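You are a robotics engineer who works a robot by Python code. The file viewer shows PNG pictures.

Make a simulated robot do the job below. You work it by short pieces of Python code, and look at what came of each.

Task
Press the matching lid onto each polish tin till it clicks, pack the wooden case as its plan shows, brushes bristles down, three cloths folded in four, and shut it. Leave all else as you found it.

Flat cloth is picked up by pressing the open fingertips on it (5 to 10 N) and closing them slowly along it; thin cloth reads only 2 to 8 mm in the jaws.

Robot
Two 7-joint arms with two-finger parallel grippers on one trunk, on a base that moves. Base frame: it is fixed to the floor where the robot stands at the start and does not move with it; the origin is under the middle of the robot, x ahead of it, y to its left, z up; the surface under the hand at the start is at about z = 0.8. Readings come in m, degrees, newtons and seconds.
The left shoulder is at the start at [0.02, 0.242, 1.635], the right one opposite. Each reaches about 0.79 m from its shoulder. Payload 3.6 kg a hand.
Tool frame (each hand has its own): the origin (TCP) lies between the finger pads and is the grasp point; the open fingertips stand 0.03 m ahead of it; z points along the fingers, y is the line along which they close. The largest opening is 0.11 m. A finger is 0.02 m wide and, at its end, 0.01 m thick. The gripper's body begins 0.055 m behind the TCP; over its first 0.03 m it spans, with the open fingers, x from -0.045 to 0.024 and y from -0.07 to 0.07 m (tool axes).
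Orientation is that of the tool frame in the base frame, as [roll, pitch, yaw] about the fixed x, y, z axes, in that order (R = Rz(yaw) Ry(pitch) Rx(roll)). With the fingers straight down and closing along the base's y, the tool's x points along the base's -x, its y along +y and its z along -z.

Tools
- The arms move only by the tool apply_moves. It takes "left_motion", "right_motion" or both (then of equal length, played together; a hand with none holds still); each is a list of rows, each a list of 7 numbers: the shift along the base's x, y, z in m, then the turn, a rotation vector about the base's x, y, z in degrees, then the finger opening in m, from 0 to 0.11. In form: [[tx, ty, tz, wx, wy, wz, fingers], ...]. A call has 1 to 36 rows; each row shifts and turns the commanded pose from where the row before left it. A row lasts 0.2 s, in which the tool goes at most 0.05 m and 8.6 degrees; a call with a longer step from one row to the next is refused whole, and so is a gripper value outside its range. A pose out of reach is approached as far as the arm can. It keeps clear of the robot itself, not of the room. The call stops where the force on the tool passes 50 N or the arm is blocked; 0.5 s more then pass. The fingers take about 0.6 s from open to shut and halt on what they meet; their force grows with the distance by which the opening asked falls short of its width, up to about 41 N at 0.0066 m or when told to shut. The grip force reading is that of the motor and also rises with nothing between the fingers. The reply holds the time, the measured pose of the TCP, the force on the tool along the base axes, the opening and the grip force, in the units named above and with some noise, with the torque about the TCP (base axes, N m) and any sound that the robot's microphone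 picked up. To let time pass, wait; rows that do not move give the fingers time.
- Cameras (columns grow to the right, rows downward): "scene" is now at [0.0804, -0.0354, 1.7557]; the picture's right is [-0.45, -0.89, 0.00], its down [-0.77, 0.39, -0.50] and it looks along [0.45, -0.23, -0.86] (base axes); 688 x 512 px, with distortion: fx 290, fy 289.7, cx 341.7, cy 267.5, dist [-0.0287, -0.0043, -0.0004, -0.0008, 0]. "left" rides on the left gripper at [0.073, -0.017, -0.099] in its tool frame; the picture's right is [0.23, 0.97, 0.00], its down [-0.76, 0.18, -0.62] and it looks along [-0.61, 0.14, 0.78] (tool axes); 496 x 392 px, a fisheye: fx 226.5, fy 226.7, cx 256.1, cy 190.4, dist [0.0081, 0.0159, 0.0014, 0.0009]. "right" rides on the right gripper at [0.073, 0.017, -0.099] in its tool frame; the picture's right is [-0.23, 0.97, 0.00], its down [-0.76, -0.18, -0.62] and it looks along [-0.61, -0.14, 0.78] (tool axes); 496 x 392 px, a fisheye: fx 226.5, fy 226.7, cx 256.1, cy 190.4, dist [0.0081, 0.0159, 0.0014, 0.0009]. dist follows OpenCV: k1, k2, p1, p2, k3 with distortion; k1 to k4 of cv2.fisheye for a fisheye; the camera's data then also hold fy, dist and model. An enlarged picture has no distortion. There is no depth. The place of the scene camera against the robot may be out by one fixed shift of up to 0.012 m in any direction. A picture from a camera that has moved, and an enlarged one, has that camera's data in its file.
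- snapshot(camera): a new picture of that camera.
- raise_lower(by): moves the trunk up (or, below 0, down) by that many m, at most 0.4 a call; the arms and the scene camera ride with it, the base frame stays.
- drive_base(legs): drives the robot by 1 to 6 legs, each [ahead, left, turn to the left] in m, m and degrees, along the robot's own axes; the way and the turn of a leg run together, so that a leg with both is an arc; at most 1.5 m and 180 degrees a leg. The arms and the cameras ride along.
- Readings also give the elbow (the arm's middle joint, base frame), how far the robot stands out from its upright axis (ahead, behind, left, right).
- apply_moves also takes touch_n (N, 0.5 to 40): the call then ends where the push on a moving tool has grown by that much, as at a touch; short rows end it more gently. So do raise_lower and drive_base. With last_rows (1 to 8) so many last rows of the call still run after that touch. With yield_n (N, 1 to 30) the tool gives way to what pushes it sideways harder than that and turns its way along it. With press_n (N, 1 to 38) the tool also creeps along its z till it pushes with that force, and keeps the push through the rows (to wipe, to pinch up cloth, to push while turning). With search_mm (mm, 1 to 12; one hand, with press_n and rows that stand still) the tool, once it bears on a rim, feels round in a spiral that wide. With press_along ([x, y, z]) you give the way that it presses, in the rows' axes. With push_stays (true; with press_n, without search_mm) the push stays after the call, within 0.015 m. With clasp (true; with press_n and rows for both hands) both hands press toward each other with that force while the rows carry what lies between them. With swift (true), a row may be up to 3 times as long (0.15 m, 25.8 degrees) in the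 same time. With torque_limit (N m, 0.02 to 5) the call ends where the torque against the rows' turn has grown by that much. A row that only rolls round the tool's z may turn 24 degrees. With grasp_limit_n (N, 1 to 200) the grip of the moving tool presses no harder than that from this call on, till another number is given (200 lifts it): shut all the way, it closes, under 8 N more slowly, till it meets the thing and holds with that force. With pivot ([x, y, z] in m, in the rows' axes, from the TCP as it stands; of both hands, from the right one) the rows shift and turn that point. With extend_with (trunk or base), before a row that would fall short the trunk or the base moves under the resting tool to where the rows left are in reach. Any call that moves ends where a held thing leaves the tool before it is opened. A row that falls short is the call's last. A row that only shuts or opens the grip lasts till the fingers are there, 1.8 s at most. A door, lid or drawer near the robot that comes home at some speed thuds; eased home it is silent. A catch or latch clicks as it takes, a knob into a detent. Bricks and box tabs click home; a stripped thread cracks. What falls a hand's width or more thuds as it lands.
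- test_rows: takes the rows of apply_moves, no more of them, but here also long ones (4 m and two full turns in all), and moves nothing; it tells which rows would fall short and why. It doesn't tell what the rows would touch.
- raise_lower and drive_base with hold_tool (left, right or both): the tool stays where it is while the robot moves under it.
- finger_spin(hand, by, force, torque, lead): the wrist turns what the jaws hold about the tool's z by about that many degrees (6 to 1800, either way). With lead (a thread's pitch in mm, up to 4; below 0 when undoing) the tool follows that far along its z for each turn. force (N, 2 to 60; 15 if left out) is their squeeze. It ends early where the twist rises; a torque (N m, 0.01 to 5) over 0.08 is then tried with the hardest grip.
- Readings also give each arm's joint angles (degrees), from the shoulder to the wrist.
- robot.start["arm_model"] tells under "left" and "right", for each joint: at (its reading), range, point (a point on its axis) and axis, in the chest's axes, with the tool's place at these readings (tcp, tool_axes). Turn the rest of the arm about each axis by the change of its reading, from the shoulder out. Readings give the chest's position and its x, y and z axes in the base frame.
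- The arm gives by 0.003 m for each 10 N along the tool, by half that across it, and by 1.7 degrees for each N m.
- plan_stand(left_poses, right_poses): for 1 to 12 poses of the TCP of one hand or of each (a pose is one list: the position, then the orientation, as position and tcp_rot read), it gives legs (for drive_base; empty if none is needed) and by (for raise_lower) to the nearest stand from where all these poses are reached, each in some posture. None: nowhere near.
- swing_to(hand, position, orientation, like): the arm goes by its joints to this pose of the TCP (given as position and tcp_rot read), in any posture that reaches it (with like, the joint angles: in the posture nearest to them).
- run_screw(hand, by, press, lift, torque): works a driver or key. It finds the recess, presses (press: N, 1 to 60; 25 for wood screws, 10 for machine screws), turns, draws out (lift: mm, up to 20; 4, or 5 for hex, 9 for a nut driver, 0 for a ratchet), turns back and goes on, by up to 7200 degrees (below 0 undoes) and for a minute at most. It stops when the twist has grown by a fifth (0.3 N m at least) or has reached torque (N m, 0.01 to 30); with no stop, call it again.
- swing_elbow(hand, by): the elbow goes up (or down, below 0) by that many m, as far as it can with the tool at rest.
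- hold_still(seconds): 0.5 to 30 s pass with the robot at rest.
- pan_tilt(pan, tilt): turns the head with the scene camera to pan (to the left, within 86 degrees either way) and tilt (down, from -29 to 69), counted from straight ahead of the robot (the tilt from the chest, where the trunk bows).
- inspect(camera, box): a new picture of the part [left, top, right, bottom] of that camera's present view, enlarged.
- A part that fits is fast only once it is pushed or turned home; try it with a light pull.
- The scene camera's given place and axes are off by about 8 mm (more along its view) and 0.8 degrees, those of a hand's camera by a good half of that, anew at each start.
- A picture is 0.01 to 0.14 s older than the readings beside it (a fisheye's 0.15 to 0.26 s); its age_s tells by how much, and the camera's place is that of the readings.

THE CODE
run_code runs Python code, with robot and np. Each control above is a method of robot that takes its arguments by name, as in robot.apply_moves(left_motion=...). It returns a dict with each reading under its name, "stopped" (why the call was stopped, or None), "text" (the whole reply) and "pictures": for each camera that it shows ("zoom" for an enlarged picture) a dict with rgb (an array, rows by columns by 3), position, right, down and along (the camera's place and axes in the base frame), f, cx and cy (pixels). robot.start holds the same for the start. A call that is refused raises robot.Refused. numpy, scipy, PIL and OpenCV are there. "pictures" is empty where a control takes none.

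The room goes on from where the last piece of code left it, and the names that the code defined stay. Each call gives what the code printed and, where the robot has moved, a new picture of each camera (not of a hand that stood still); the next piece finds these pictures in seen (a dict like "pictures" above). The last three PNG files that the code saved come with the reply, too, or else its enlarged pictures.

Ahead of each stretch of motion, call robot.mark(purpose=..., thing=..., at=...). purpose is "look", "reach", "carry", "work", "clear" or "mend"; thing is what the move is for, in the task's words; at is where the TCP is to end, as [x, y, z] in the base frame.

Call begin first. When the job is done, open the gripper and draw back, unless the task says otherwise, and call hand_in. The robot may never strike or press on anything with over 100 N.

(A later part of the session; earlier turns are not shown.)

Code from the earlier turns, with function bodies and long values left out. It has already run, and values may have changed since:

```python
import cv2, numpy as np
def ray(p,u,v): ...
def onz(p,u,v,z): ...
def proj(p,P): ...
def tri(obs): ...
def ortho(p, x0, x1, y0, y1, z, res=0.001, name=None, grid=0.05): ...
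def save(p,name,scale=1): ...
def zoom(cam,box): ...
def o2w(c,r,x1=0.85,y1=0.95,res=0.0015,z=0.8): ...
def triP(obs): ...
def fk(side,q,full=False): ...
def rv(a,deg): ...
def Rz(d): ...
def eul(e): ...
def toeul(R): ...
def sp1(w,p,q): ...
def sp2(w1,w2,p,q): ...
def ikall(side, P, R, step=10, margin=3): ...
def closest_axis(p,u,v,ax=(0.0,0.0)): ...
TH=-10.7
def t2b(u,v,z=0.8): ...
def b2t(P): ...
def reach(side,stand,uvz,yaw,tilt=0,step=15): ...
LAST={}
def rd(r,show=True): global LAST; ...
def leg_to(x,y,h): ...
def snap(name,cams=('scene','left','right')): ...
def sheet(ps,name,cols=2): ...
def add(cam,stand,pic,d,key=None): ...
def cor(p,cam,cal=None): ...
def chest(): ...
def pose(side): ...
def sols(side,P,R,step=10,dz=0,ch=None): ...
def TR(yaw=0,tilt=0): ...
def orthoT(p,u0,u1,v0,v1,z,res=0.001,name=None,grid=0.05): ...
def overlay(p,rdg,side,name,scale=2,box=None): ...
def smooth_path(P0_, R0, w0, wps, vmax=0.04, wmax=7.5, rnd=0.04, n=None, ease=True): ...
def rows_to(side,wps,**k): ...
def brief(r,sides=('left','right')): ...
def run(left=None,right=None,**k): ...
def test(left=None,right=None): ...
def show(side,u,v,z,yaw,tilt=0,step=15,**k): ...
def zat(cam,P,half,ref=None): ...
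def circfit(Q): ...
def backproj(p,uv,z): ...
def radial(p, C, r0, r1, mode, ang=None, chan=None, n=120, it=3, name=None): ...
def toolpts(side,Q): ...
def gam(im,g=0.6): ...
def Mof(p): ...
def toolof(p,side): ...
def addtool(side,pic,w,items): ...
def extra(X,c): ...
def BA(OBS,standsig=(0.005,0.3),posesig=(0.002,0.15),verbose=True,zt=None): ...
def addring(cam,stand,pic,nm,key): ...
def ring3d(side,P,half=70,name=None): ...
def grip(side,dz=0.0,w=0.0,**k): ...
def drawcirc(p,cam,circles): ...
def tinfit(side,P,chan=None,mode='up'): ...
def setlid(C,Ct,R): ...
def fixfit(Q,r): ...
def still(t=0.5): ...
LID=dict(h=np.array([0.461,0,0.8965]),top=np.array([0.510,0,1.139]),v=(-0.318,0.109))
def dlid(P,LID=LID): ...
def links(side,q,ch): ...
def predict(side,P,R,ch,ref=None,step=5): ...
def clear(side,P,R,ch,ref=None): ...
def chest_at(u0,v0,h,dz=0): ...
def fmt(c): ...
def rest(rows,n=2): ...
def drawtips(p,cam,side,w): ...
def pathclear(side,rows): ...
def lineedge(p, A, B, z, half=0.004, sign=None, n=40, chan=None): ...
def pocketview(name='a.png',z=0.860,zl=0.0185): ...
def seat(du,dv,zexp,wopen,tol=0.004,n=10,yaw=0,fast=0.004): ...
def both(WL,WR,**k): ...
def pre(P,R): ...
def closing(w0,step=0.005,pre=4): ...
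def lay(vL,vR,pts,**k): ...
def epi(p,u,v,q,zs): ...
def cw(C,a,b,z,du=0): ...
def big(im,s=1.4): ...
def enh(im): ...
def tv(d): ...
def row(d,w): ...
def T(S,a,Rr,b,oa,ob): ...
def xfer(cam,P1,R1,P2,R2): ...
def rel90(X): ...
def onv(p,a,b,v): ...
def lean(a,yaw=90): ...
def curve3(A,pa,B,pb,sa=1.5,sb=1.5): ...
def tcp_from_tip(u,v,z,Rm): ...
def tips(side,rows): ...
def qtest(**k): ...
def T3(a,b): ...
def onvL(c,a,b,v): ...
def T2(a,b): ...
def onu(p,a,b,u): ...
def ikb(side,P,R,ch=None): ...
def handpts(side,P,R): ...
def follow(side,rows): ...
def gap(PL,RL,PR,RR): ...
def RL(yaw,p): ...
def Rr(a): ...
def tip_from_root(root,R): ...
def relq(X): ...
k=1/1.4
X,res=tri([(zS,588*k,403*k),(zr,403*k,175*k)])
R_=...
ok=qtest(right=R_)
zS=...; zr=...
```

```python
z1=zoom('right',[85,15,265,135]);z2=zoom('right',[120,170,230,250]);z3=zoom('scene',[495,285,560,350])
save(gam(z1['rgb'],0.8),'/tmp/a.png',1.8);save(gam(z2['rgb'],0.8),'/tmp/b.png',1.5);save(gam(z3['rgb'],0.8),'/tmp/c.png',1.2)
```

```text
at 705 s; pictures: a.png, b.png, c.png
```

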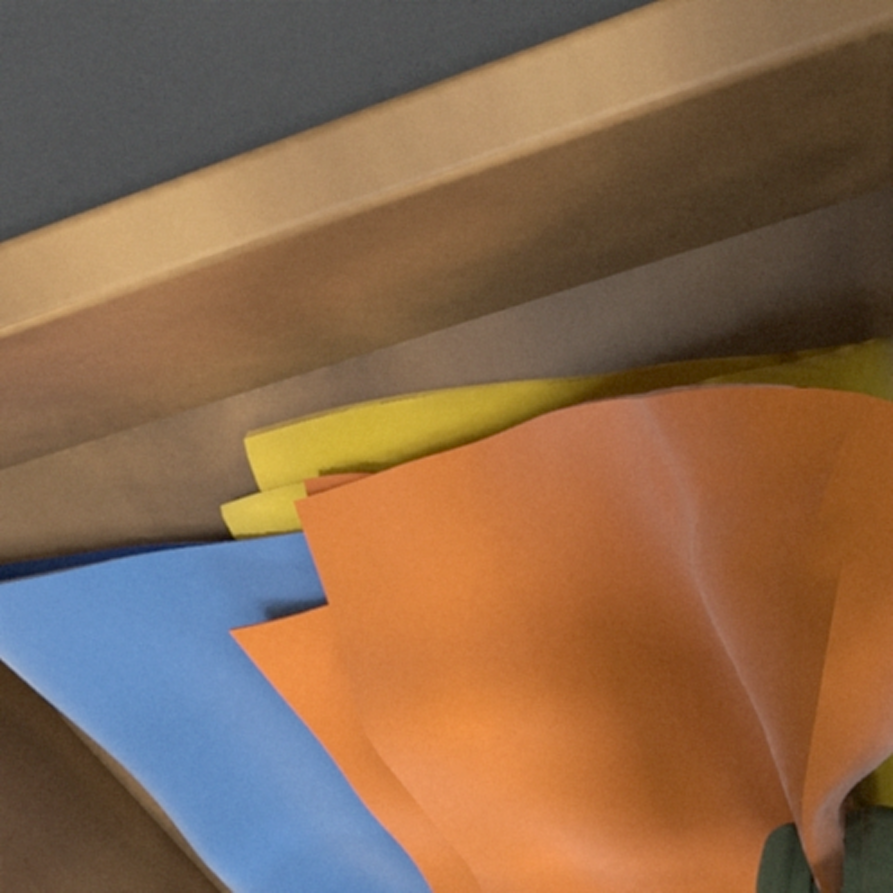

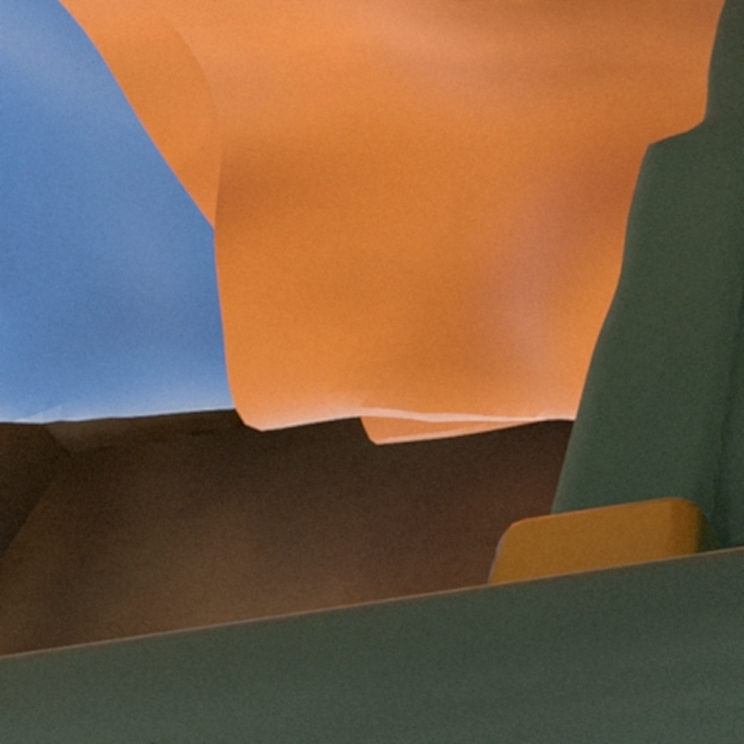

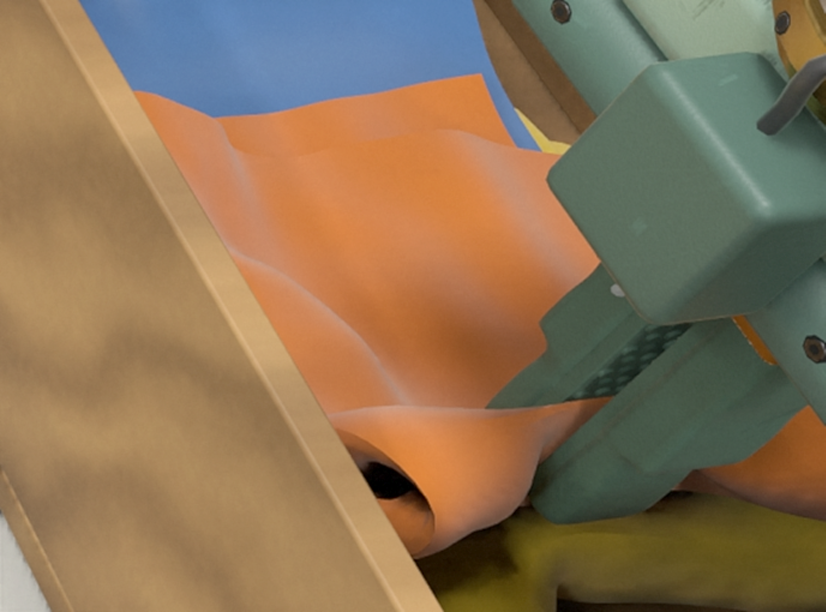

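```python
robot.mark(purpose='clear',thing='orange cloth',at=list(map(float,t2b(0.29,0.02,1.0))))
rl=[row([-0.005,0,0],w) for w in (0.014,0.025,0.036)]
r=run(right=rl)
zr=cor(zoom('right',[90,0,410,320]),'right');save(zr,'/tmp/z.png',1.4)
R_=rows_to('right',[(t2b(0.268,0.022,0.935),None,None),(t2b(0.30,0.022,1.0),None,None)],vmax=0.02,rnd=0.02)
print(qtest(right=R_))
r=run(right=R_)
zS=cor(zat('scene',t2b(0.33,0.02,0.84),55),'scene');save(zS,'/tmp/a.png',1.4)
zr=cor(zoom('right',[90,0,410,320]),'right');save(zr,'/tmp/b.png',1.4)
```

```text
right uvz [0.2681 0.022  0.885 ] rpy [ 0.1 -0.1 90. ] F [ 0.3 -0.   0.1] T [ 0.02  0.05 -0.01] w 0.036 grip 0.0 
    q [52.5, 85.2, -72.9, 114.0, 97.5, -79.5, -36.0] elbow [ 0.029 -0.09   1.194]
t 706.0 stopped: None ["right joints allow a turn about the tool's z of: [200.0, -130.0]"]
(True, 'TEST: every row is in reach\n')
right uvz [0.3002 0.0216 0.9998] rpy [ 0.   0.1 90.1] F [ 0.3 -0.   0.1] T [ 0.01  0.05 -0.01] w 0.036 grip 0.1 
    q [63.6, 85.5, -62.0, 114.4, 118.8, -104.7, -28.6] elbow [ 0.033 -0.09   1.209]
t 708.0 stopped: None ["right joints allow a turn about the tool's z of: [200.0, -140.0]"]
at 708 s; pictures: scene, right, z.png, a.png, b.png
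```

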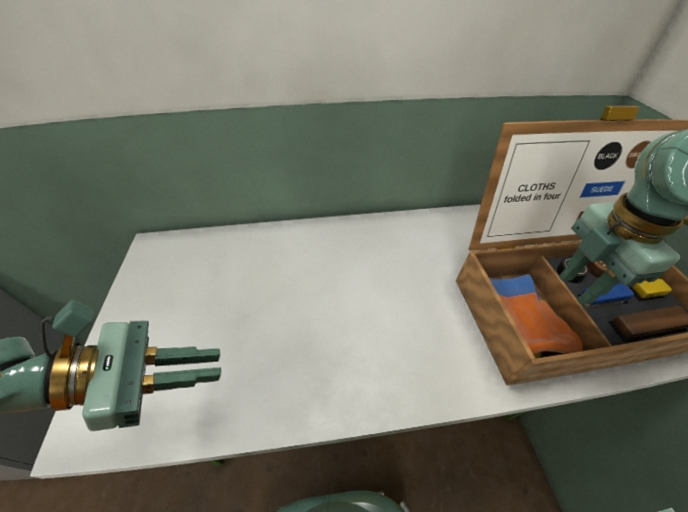

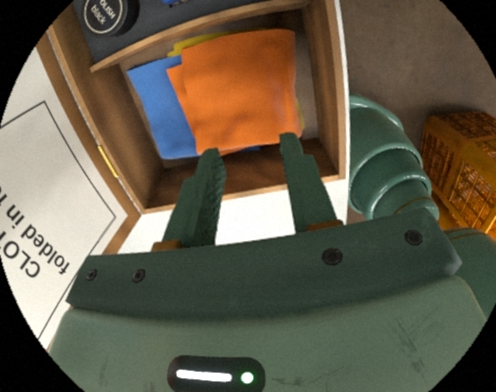

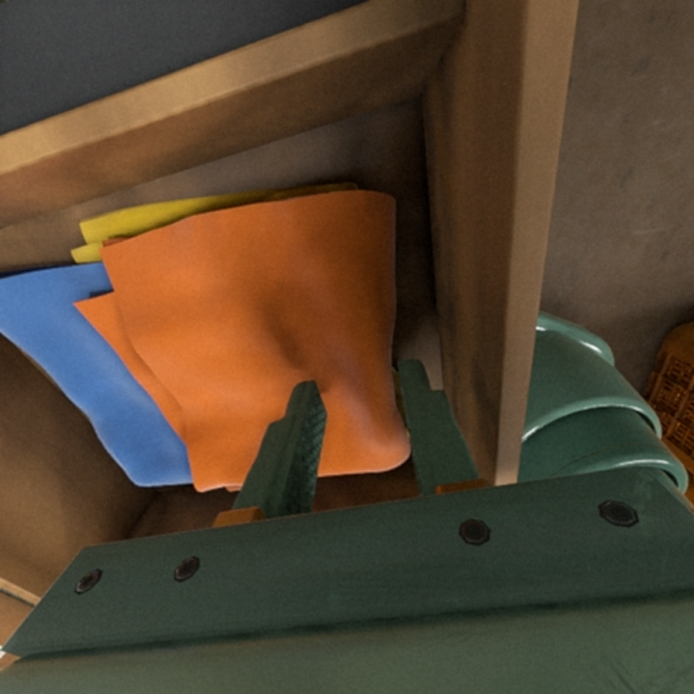

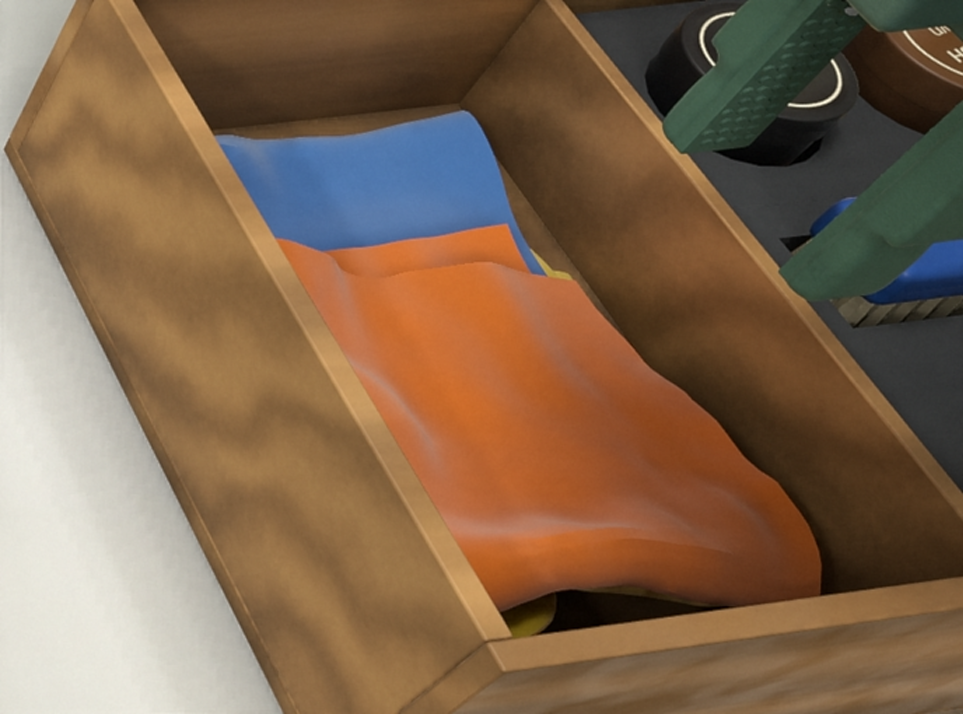

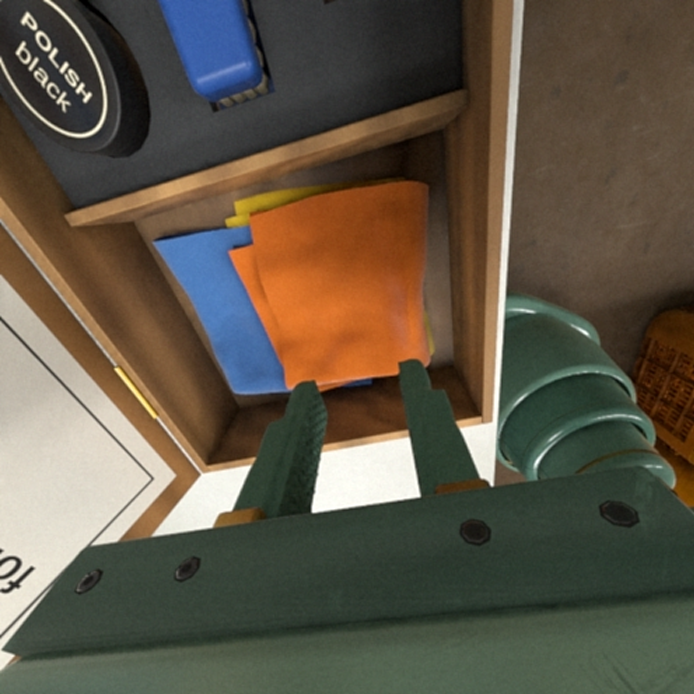

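```python
zT=cor(zoom('scene',[585,90,655,142]),'scene');save(zT,'/tmp/a.png',1.3)
zF=cor(zoom('scene',[490,300,688,448]),'scene');save(zF,'/tmp/b.png',1.3)
zLd=cor(zoom('scene',[450,90,688,267]),'scene');save(zLd,'/tmp/c.png',1.3)
print(LAST['robot x, y, heading'],LAST['chest position'])
```

```text
[0.0069, 0.4648, -10.4] [0.0494, 0.4588, 1.2272]
at 708 s; pictures: a.png, b.png, c.png
```

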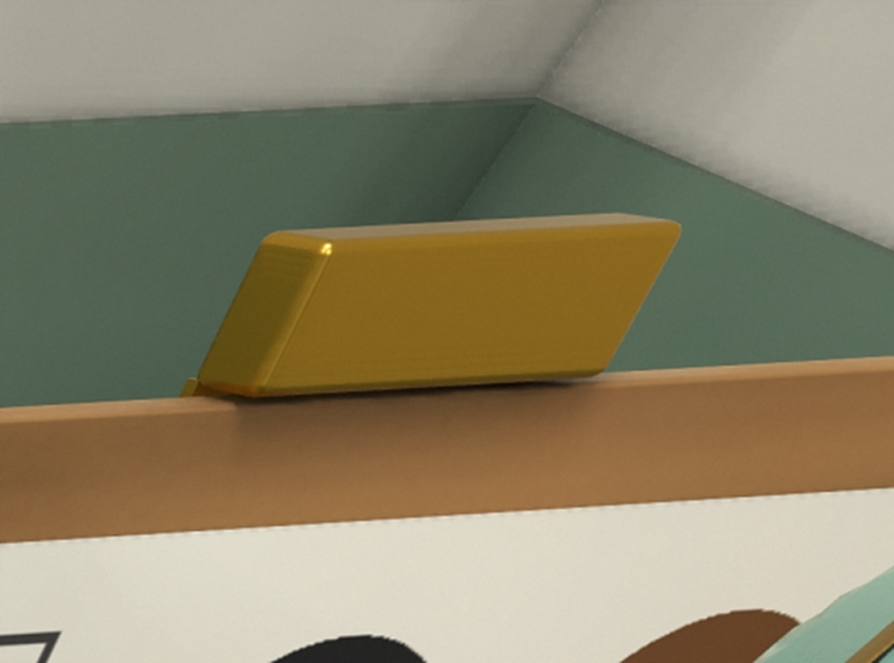

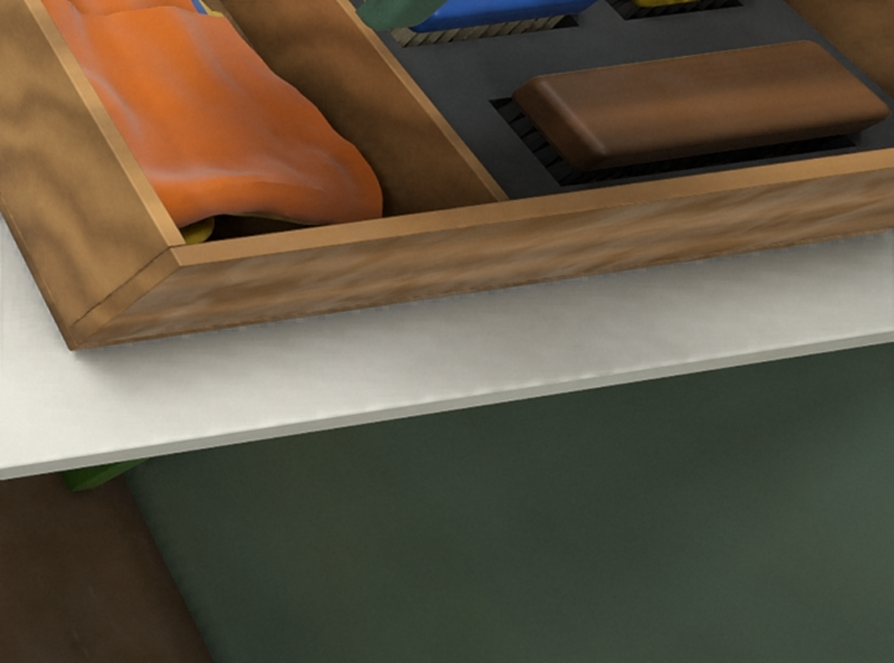

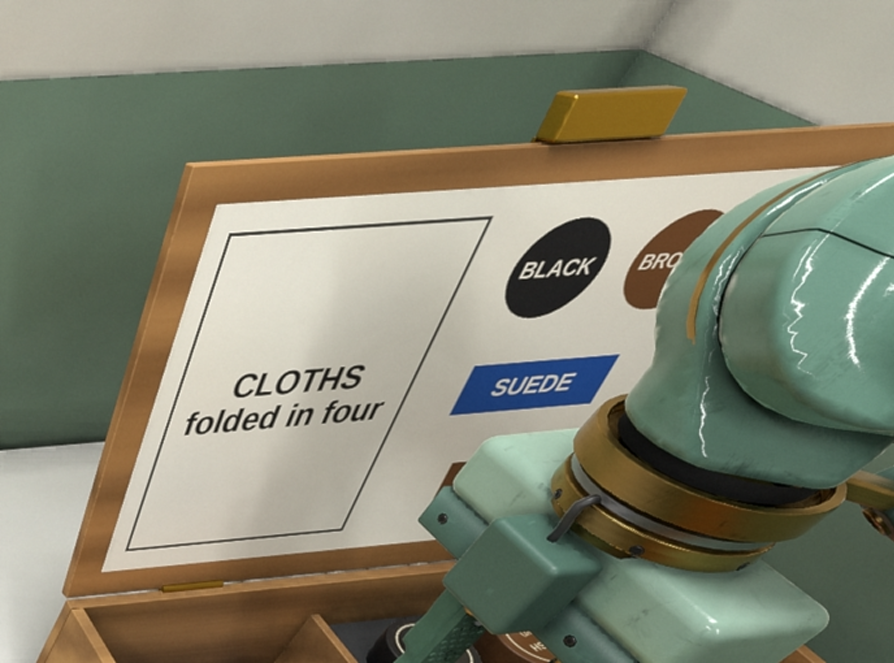

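```python
print(LID)
def onlid(p,a,b,off=0.0):
    o=b2t(np.array(p['position']));d=Rz(-TH)@ray(p,a,b);ax=LID['top']-LID['h'];ax[1]=0;ax=ax/np.linalg.norm(ax);n=np.array([ax[2],0,-ax[0]])
    t=((LID['h']+off*n-o)@n)/(d@n);X=o+t*d;return X.round(4),round(float((X-LID['h'])@ax),4)
k=1/1.3
for n,a in [('tab BL',(262,393)),('tab BR',(603,375)),('tab TL',(330,243)),('tab TR',(680,225))]: print(n,onlid(zT,a[0]*k,a[1]*k))
for n,a in [('lid TL',(193,166)),('lid BL',(68,596))]: print(n,onlid(zLd,a[0]*k,a[1]*k))
vL=onlid(zT,330*k,243*k)[0][1]
print('side',onv(zT,330*k,243*k,vL),onv(zT,268*k,236*k,vL),onv(zT,262*k,393*k,vL),onv(zT,198*k,388*k,vL))
print('lid left face',[onv(zLd,a*k,b*k,0.109) for a,b in [(193,166),(187,163),(68,596),(62,593)]])
zz=cor(zoom('scene',[490,112,530,142]),'scene');z2=cor(zoom('scene',[455,235,495,265]),'scene');sheet([zz,z2],'/tmp/a.png')
pl=robot.snapshot(camera='left')['pictures']['left'];print(proj(cor(pl,'left'),t2b(0.515,-0.1,1.155)))
```

```text
{'h': array([0.461 , 0.    , 0.8965]), 'top': array([0.51 , 0.   , 1.139]), 'v': (-0.318, 0.109)}
tab BL (array([ 0.5103, -0.0771,  1.1402]), 0.2487)
tab BR (array([ 0.5102, -0.1352,  1.1399]), 0.2483)
tab TL (array([ 0.5142, -0.0758,  1.1599]), 0.2687)
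tab TR (array([ 0.5142, -0.1339,  1.1597]), 0.2685)
lid TL (array([0.51  , 0.1107, 1.139 ]), 0.2474)
lid BL (array([0.4612, 0.1081, 0.8975]), 0.0011)
side [ 0.514 -0.076  1.16 ] [ 0.524 -0.076  1.157] [ 0.509 -0.076  1.141] [ 0.519 -0.076  1.138]
lid left face [array([0.512, 0.109, 1.138]), array([0.517, 0.109, 1.137]), array([0.46 , 0.109, 0.899]), array([0.466, 0.109, 0.895])]
[[ 242.677  -104.2489]]
at 708 s; pictures: a.png
```

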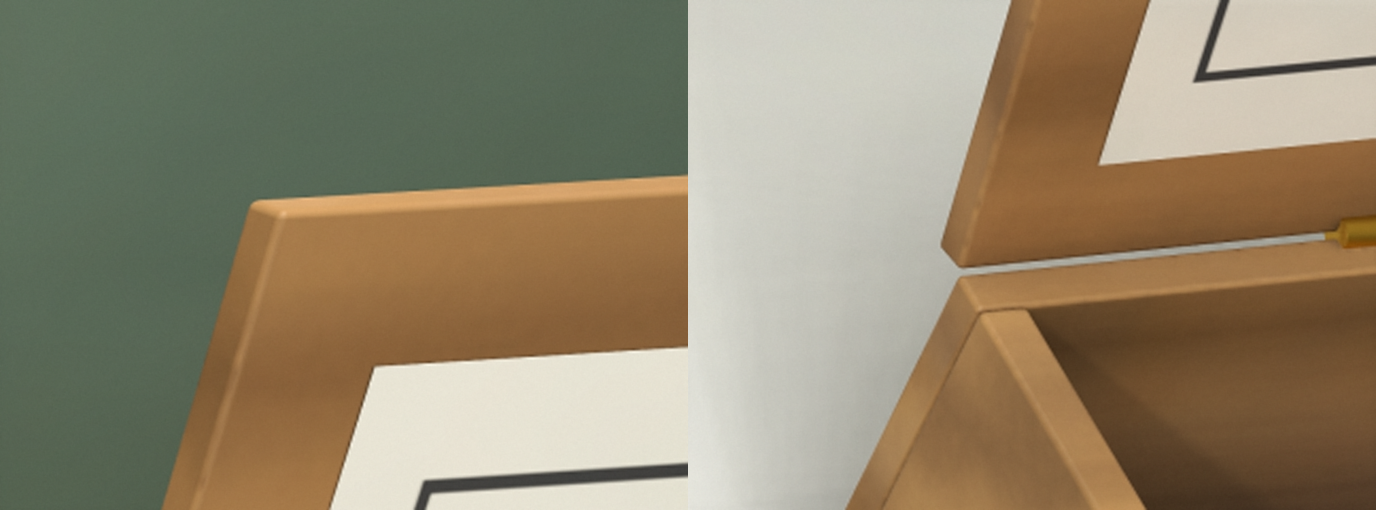

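```python
HG=np.array([0.461,0.8965]);RT=0.269;VT=-0.105;WC=0.04
def psi_of(phi): return float(np.interp(phi,[0,60,101.4],[32,50,62]))
def s_of(phi): return float(np.interp(phi,[0,8,30,60,101.4],[0.014,0.015,0.02,0.022,0.026]))
def cage(phi,off=np.zeros(2),back=0.0,up=0.0):
    ps=psi_of(phi);f=np.radians(phi);p=np.radians(ps);s=s_of(phi)
    T=HG+RT*np.array([-np.cos(f),np.sin(f)]);a=np.array([np.cos(p),-np.sin(p)]);n=np.array([np.sin(p),np.cos(p)])
    C=T+(s-back)*a+(WC/2-max(0,s*np.tan(f-p))+up)*n+off
    R=lean(90-ps);return tcp_from_tip(C[0],VT,C[1],R),R
for ph in (101.4,80,60,40,20,5,0):
    P,R=cage(ph);print(ph,b2t(P).round(3),len(ikb('right',P,R)),clear('right',P,R,chest()))
P0_,R0_=cage(101.4,back=0.05,up=-0.004)
A=rows_to('right',[(t2b(0.35,-0.05,1.15),lean(18),WC),(P0_,R0_,WC)],vmax=0.035,wmax=6,rnd=0.05)
print(len(A),qtest(right=A));_=pathclear('right',A)
P,R=follow('right',A)[-1]
B=smooth_path(P,R,WC,[(*cage(ph),WC) for ph in (101.4,90,75,60,45,30,15,0)],vmax=0.04,rnd=0.0)
print(len(A+B),robot.test_rows(right_motion=(A+B))['text'] if len(A+B)<=36 else 'long')
```

```text
101.4 [ 0.511 -0.105  1.163] 65 {'q': array([  86.,   58.,  -44.,   57.,  102., -109.,  -64.]), 'elbow': array([ 0.17, -0.03,  1.21]), 'lid': np.float64(0.067), 'back': np.float64(0.194), 'right': np.float64(0.149)}
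80 [ 0.419 -0.105  1.172] 54 {'q': array([ 68.,  83., -38.,  88., 112., -94., -59.]), 'elbow': array([ 0.04, -0.09,  1.22]), 'lid': np.float64(0.133), 'back': np.float64(0.295), 'right': np.float64(0.149)}
60 [ 0.334 -0.105  1.146] 42 {'q': array([ 88., 106., -71., 108., 113., -69., -68.]), 'elbow': array([-0.07, -0.09,  1.24]), 'lid': np.float64(0.187), 'back': np.float64(0.388), 'right': np.float64(0.149)}
40 [ 0.262 -0.105  1.09 ] 53 {'q': array([101., 123., -93., 120., 106., -54., -80.]), 'elbow': array([-0.16, -0.06,  1.21]), 'lid': np.float64(0.246), 'back': np.float64(0.469), 'right': np.float64(0.149)}
20 [ 0.211 -0.105  1.012] 62 {'q': array([-26., 138., -66., 121., -57., -76., 126.]), 'elbow': array([ 0.11, -0.01,  1.4 ]), 'lid': np.float64(0.289), 'back': np.float64(0.528), 'right': np.float64(0.149)}
5 [ 0.191 -0.105  0.945] 61 {'q': array([-15., 118., -69., 115., -62., -69., 111.]), 'elbow': array([ 0.04, -0.07,  1.34]), 'lid': np.float64(0.301), 'back': np.float64(0.555), 'right': np.float64(0.149)}
0 [ 0.189 -0.105  0.922] 62 {'q': array([-15., 113., -68., 112., -62., -70., 108.]), 'elbow': array([ 0.03, -0.08,  1.31]), 'lid': np.float64(0.301), 'back': np.float64(0.559), 'right': np.float64(0.149)}
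11 (True, 'TEST: every row is in reach\n')
min clear lid/back/right [0.116 0.221 0.149] rows [10 10 10] unreach 0
25 every row is in reach
at 708 s; pictures: scene
```

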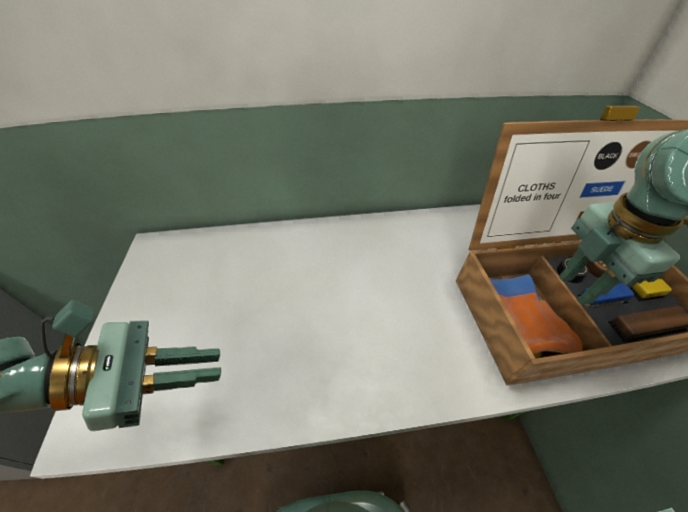

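```python
robot.mark(purpose='reach',thing='wooden case lid',at=list(map(float,cage(101.4)[0])))
r=run(right=rest(A,1))
zr=cor(zoom('right',[130,10,370,250]),'right');save(zr,'/tmp/a.png',1.5)
zP=cor(zoom('scene',[450,225,688,402]),'scene');save(zP,'/tmp/b.png',1.5)
zT2=cor(zoom('scene',[570,50,688,138]),'scene');save(zT2,'/tmp/c.png',1.2)
```

```text
right uvz [ 0.4844 -0.1045  1.2053] rpy [28.  -0.3 90.1] F [-0.3 -0.3 -0.9] T [ 0.02 -0.07  0.01] w 0.0389 grip 0.0 
    q [90.5, 61.7, -45.2, 62.7, 108.5, -116.6, -57.2] elbow [ 0.151 -0.047  1.227]
t 710.7 stopped: None ["right joints allow a turn about the tool's z of: [230.0, -110.0]"]
at 711 s; pictures: scene, right, a.png, b.png, c.png
```

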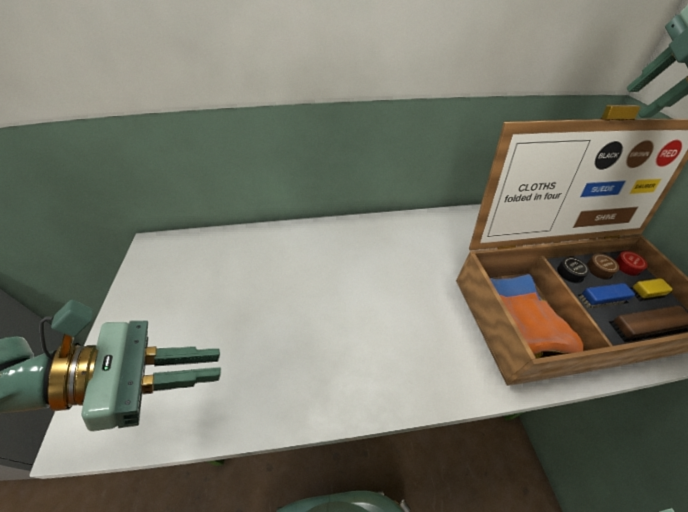

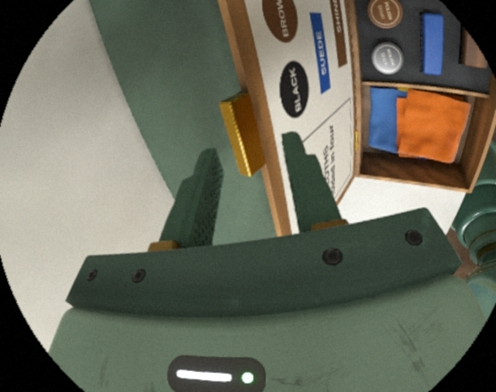

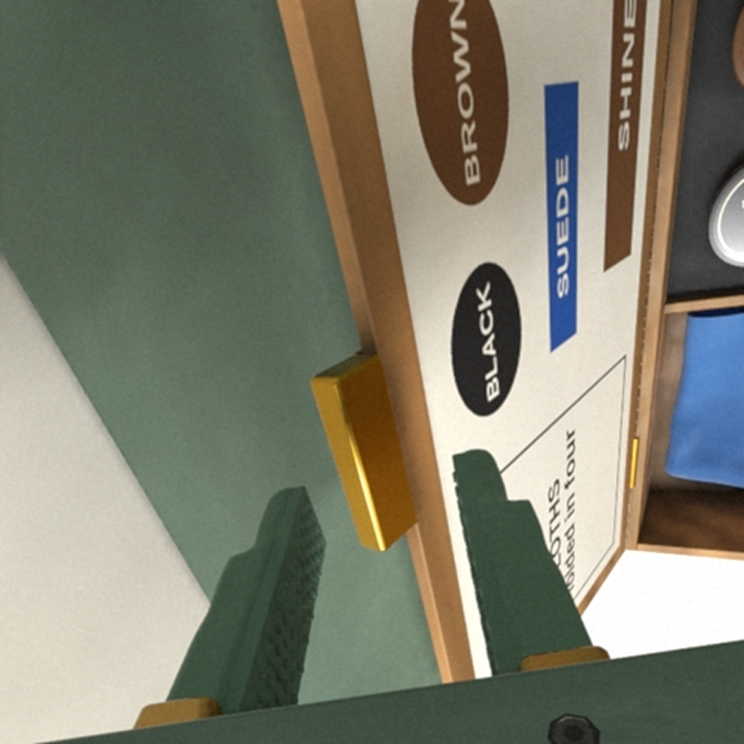

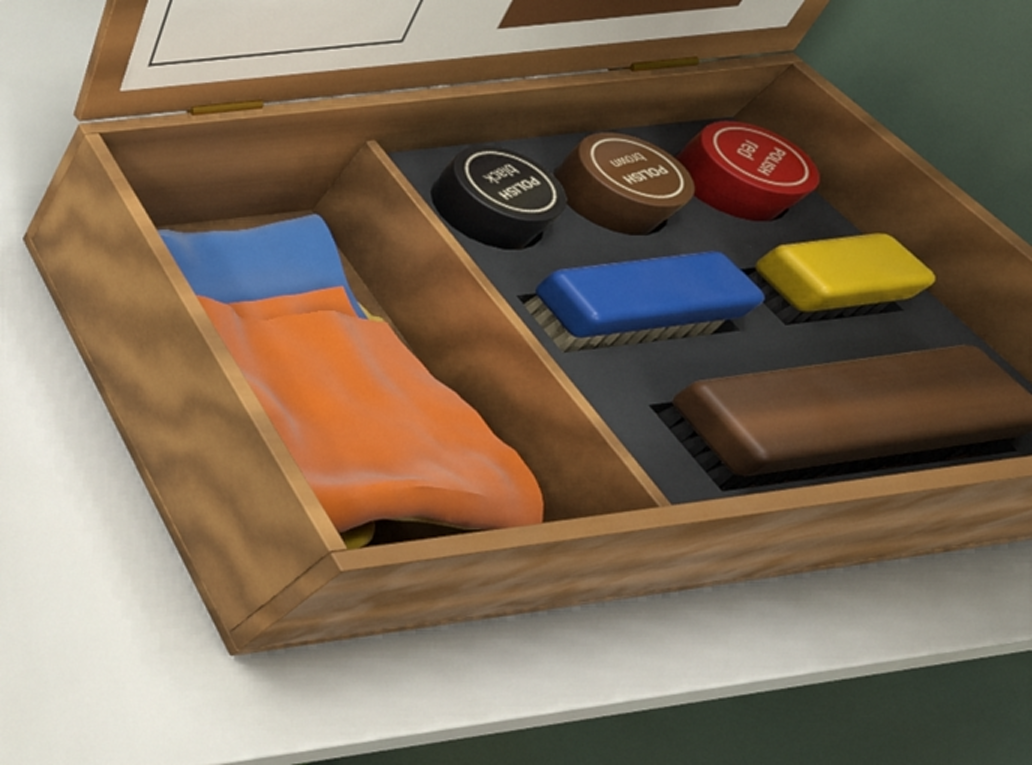

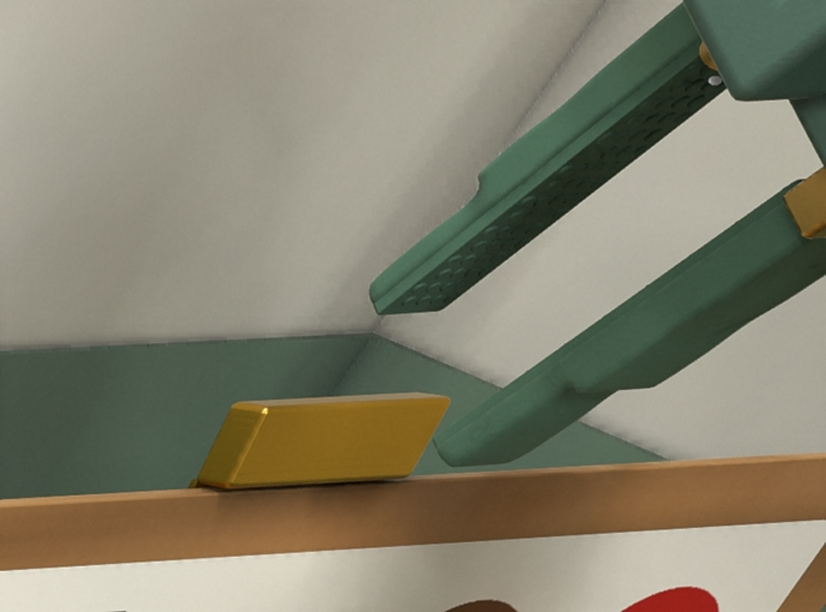

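```python
k1=1/1.2;k2=1/1.5
for n,a,b in [('TL',(266,410),(383,548)),('TR',(449,398),(336,380)),('BR',(412,477),(380,357)),('BL',(228,487),(416,520))]:
    X,res=tri([(zT2,a[0]*k1,a[1]*k1),(zr,b[0]*k2,b[1]*k2)]);print(n,b2t(X).round(4),res.round(4))
print('right cam alone',onv(zr,336*k2,380*k2,-0.135),onv(zr,312*k2,379*k2,-0.135),onv(zr,380*k2,357*k2,-0.135),onv(zr,383*k2,548*k2,-0.075),onv(zr,416*k2,520*k2,-0.075))
print('hinge',onv(zr,627*k2,548*k2,0.109))
Pn,Rn=pose('right')
for sgn in (1,-1):
    for xx in (0.01,-0.01):
        X=Pn+Rn@np.array([xx,sgn*0.0195,0.03]);print(b2t(X).round(4),(np.array(proj(zr,X))*1.5).round(0),(np.array(proj(zT2,X))*1.2).round(0))
```

```text
TL [ 0.5149 -0.075   1.1613] [0.0024 0.0024]
TR [ 0.5153 -0.1335  1.161 ] [0.0018 0.0018]
BR [ 0.5104 -0.1337  1.142 ] [0.0026 0.0026]
BL [ 0.5109 -0.0748  1.1422] [0.0025 0.0025]
right cam alone [ 0.512 -0.135  1.168] [ 0.521 -0.135  1.166] [ 0.507 -0.135  1.152] [ 0.516 -0.075  1.164] [ 0.512 -0.075  1.145]
hinge [0.465 0.109 0.902]
[ 0.4813 -0.1147  1.1697] [[449. 454.]] [[517. 407.]]
[ 0.4813 -0.0947  1.1696] [[459. 518.]] [[450. 411.]]
[ 0.5157 -0.1145  1.188 ] [[307. 483.]] [[465. 286.]]
[ 0.5157 -0.0945  1.1879] [[329. 543.]] [[399. 290.]]
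at 711 s; pictures: none, as the robot has not moved
```

```python
OFF=np.array([0.002,0.005])
Eg=rows_to('right',[(*cage(101.4,OFF,up=0.004),WC)],vmax=0.015)
r=run(right=Eg)
robot.mark(purpose='work',thing='wooden case lid',at=list(map(float,cage(0,OFF)[0])))
B=rows_to('right',[(*cage(ph,OFF),WC) for ph in (98,94,90,86,82,78)],vmax=0.011,rnd=0.0)
r=run(right=B)
print(r['text'][-400:])
zr=cor(zoom('right',[130,10,370,250]),'right');save(zr,'/tmp/a.png',1.5)
```

```text
right uvz [ 0.5134 -0.1057  1.1714] rpy [27.7  0.2 90. ] F [-7.1 -0.7  2.4] T [0.06 0.21 0.06] w 0.0396 grip 2.6 
    q [88.8, 56.6, -44.8, 54.2, 102.3, -109.9, -64.3] elbow [ 0.174 -0.03   1.219]
t 712.2 stopped: None ["right joints allow a turn about the tool's z of: [240.0, -100.0]"]
right uvz [ 0.4151 -0.1037  1.1739] rpy [34.9  0.  89.7] F [-0.1 -0.8 -0.9] T [ 0.08 -0.07  0.06] w 0.0389 grip 0.1 
    q [69.8, 84.6, -40.9, 89.6, 112.5, -92.5, -58.8] elbow [ 0.037 -0.091  1.222]
t 714.7 stopped: None ["right joints allow a turn about the tool's z of: [230.0, -110.0]"]
, -58.8]
right_elbow: [0.02, -0.0959, 1.222]
right joints allow a turn about the tool's z of: [230.0, -110.0]
trunk travel left (down, up): [-0.341, 0.423]
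robot x, y, heading: [0.0069, 0.4648, -10.4]
stands out: [0.54, 0.31, 0.59, 0.66]
chest position: [0.0498, 0.4586, 1.2264]
chest axes: [[0.9765, -0.1825, -0.1147], [0.1837, 0.983, 0.0001], [0.1127, -0.0212, 0.9934]]
head pan, tilt: [-7.9, 49.9]
at 715 s; pictures: scene, right, a.png
```

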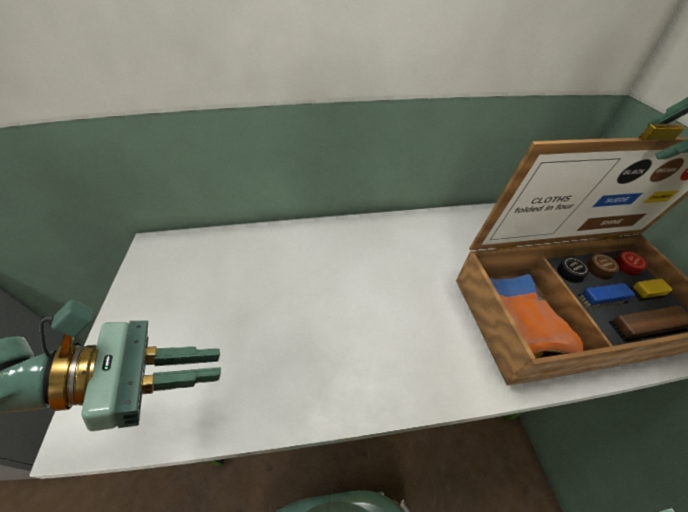

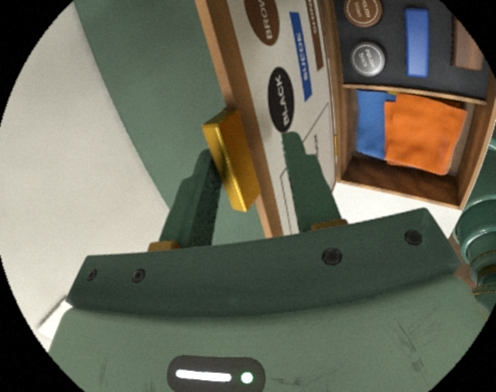

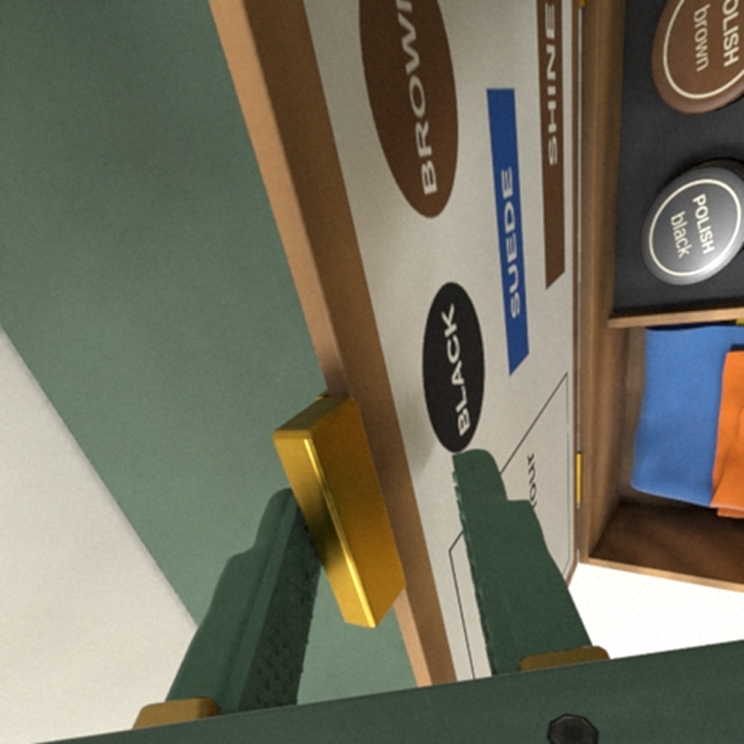

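```python
B=rows_to('right',[(*cage(ph,OFF),WC) for ph in np.arange(74,11.9,-3.1)],vmax=0.022,rnd=0.0)
ok=qtest(right=B);print(len(B),ok)
if ok[0]:
    r=run(right=B)
    zr=cor(zoom('right',[130,10,370,250]),'right');save(zr,'/tmp/a.png',1.5)
```

```text
16 (True, 'TEST: every row is in reach\n')
right uvz [ 0.1996 -0.1055  0.9813] rpy [54.7  0.1 90. ] F [-0.1 -1.3 -3.1] T [ 0.09 -0.15  0.11] w 0.0389 grip 0.4 
    q [98.6, 133.2, -117.5, 118.9, 113.3, -19.3, -123.4] elbow [-0.211 -0.028  1.205]
t 718.2 stopped: None ["right joints allow a turn about the tool's z of: [340.0, -60.0]"]
at 718 s; pictures: scene, right, a.png
```

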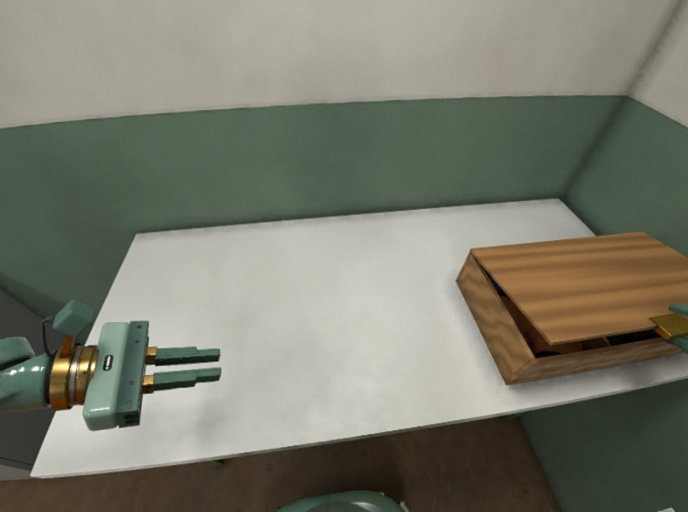

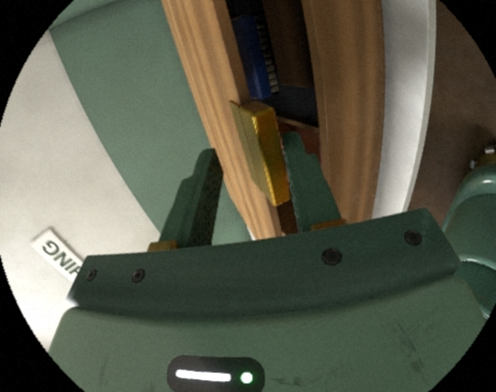

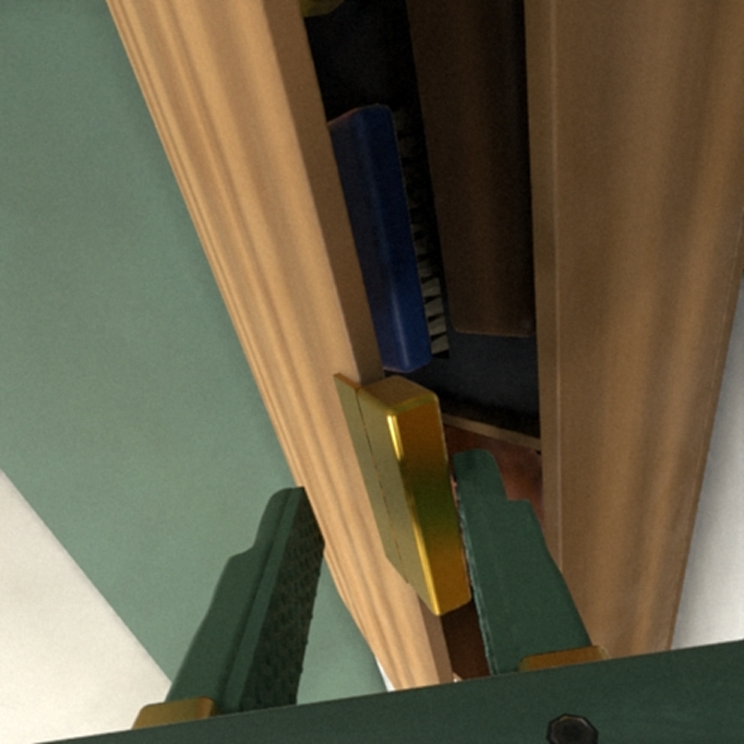

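```python
k=1/1.5
print('tab lower end',onv(zr,439*k,398*k,-0.135),onv(zr,469*k,601*k,-0.075),'tab upper end',onv(zr,392*k,415*k,-0.135),onv(zr,438*k,613*k,-0.075),'root top',onv(zr,358*k,388*k,-0.135))
Pn,Rn=pose('right')
for sgn in (1,-1): print('tip',b2t(Pn+Rn@np.array([0,sgn*0.0195,0.03])).round(4))
for zz in (0.8965,0.902): print('rim outer',[b2t(onz(zr,a*k,b*k,zz)).round(3).tolist() for a,b in [(553,50),(557,300),(561,520)]],'inner',[b2t(onz(zr,a*k,b*k,zz)).round(3).tolist() for a,b in [(526,50),(536,300)]])
for ph in (12,6,3,0): 
    P,R=cage(ph,OFF);print(ph,b2t(P+R@np.array([0,0.0195,0.03])).round(4),b2t(P+R@np.array([0,-0.0195,0.03])).round(4))
z=zoom('right',[20,205,120,305]);save(z,'/tmp/a.png')
```

```text
tab lower end [ 0.201 -0.135  0.955] [ 0.203 -0.075  0.956] tab upper end [ 0.204 -0.135  0.966] [ 0.206 -0.075  0.965] root top [ 0.23  -0.135  0.959]
tip [ 0.2128 -0.1054  0.948 ]
tip [ 0.2353 -0.1055  0.9799]
rim outer [[0.219, -0.187, 0.896], [0.22, -0.138, 0.896], [0.22, -0.064, 0.896]] inner [[0.227, -0.189, 0.896], [0.227, -0.138, 0.896]]
rim outer [[0.215, -0.186, 0.902], [0.215, -0.139, 0.902], [0.215, -0.069, 0.902]] inner [[0.222, -0.188, 0.902], [0.222, -0.139, 0.902]]
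12 [ 0.2131 -0.105   0.9486] [ 0.2358 -0.105   0.9803]
6 [ 0.208  -0.105   0.9218] [ 0.2297 -0.105   0.9542]
3 [ 0.2067 -0.105   0.9082] [ 0.2279 -0.105   0.9409]
0 [ 0.2061 -0.105   0.8945] [ 0.2268 -0.105   0.9276]
at 718 s; pictures: a.png
```

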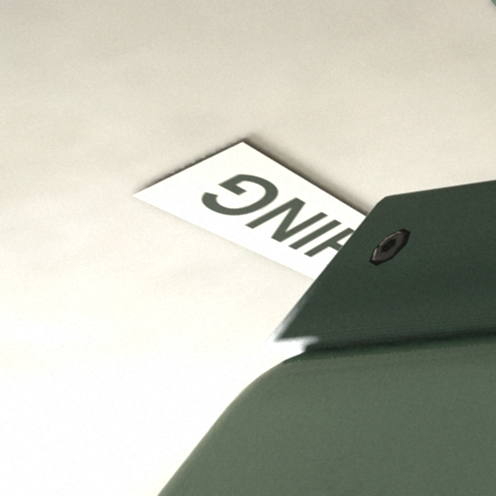

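```python
wp=[(*cage(ph,OFF),WC) for ph in (9,6,4)]
B1=rows_to('right',wp,vmax=0.011,rnd=0.0,ease=False)
P,R=follow('right',B1)[-1]
P0c,R0c=cage(0,OFF)
B2=smooth_path(P,R,WC,[(*cage(2,OFF),WC),(P0c,R0c,WC),(P0c+np.array([0,0,-0.007]),R0c,WC)],vmax=0.004,rnd=0.0,ease=False)
B=B1+B2
ok=qtest(right=B);print(len(B),ok)
if ok[0]:
    r=run(right=rest(B,1))
    print([l for l in r['text'].split('\n') if 'sound' in l.lower() or 'heard' in l.lower() or 'click' in l.lower() or 'thud' in l.lower()])
    zr=cor(zoom('right',[130,10,370,250]),'right');save(zr,'/tmp/a.png',1.5)
    zP=cor(zoom('scene',[450,225,688,402]),'scene');save(zP,'/tmp/b.png',1.5)
```

```text
11 (True, 'TEST: every row is in reach\n')
right uvz [ 0.1916 -0.1048  0.9202] rpy [58.  -0.2 89.9] F [-0.3 -1.3 -1.3] T [ 0.07 -0.15  0.14] w 0.0389 grip 0.1 
    q [116.6, 139.1, -132.6, 112.0, 116.3, -21.9, -139.0] elbow [-0.217 -0.002  1.131]
t 720.7 stopped: None ["right joints allow a turn about the tool's z of: [350.0, -40.0]"]
[]
at 721 s; pictures: scene, right, a.png, b.png
```

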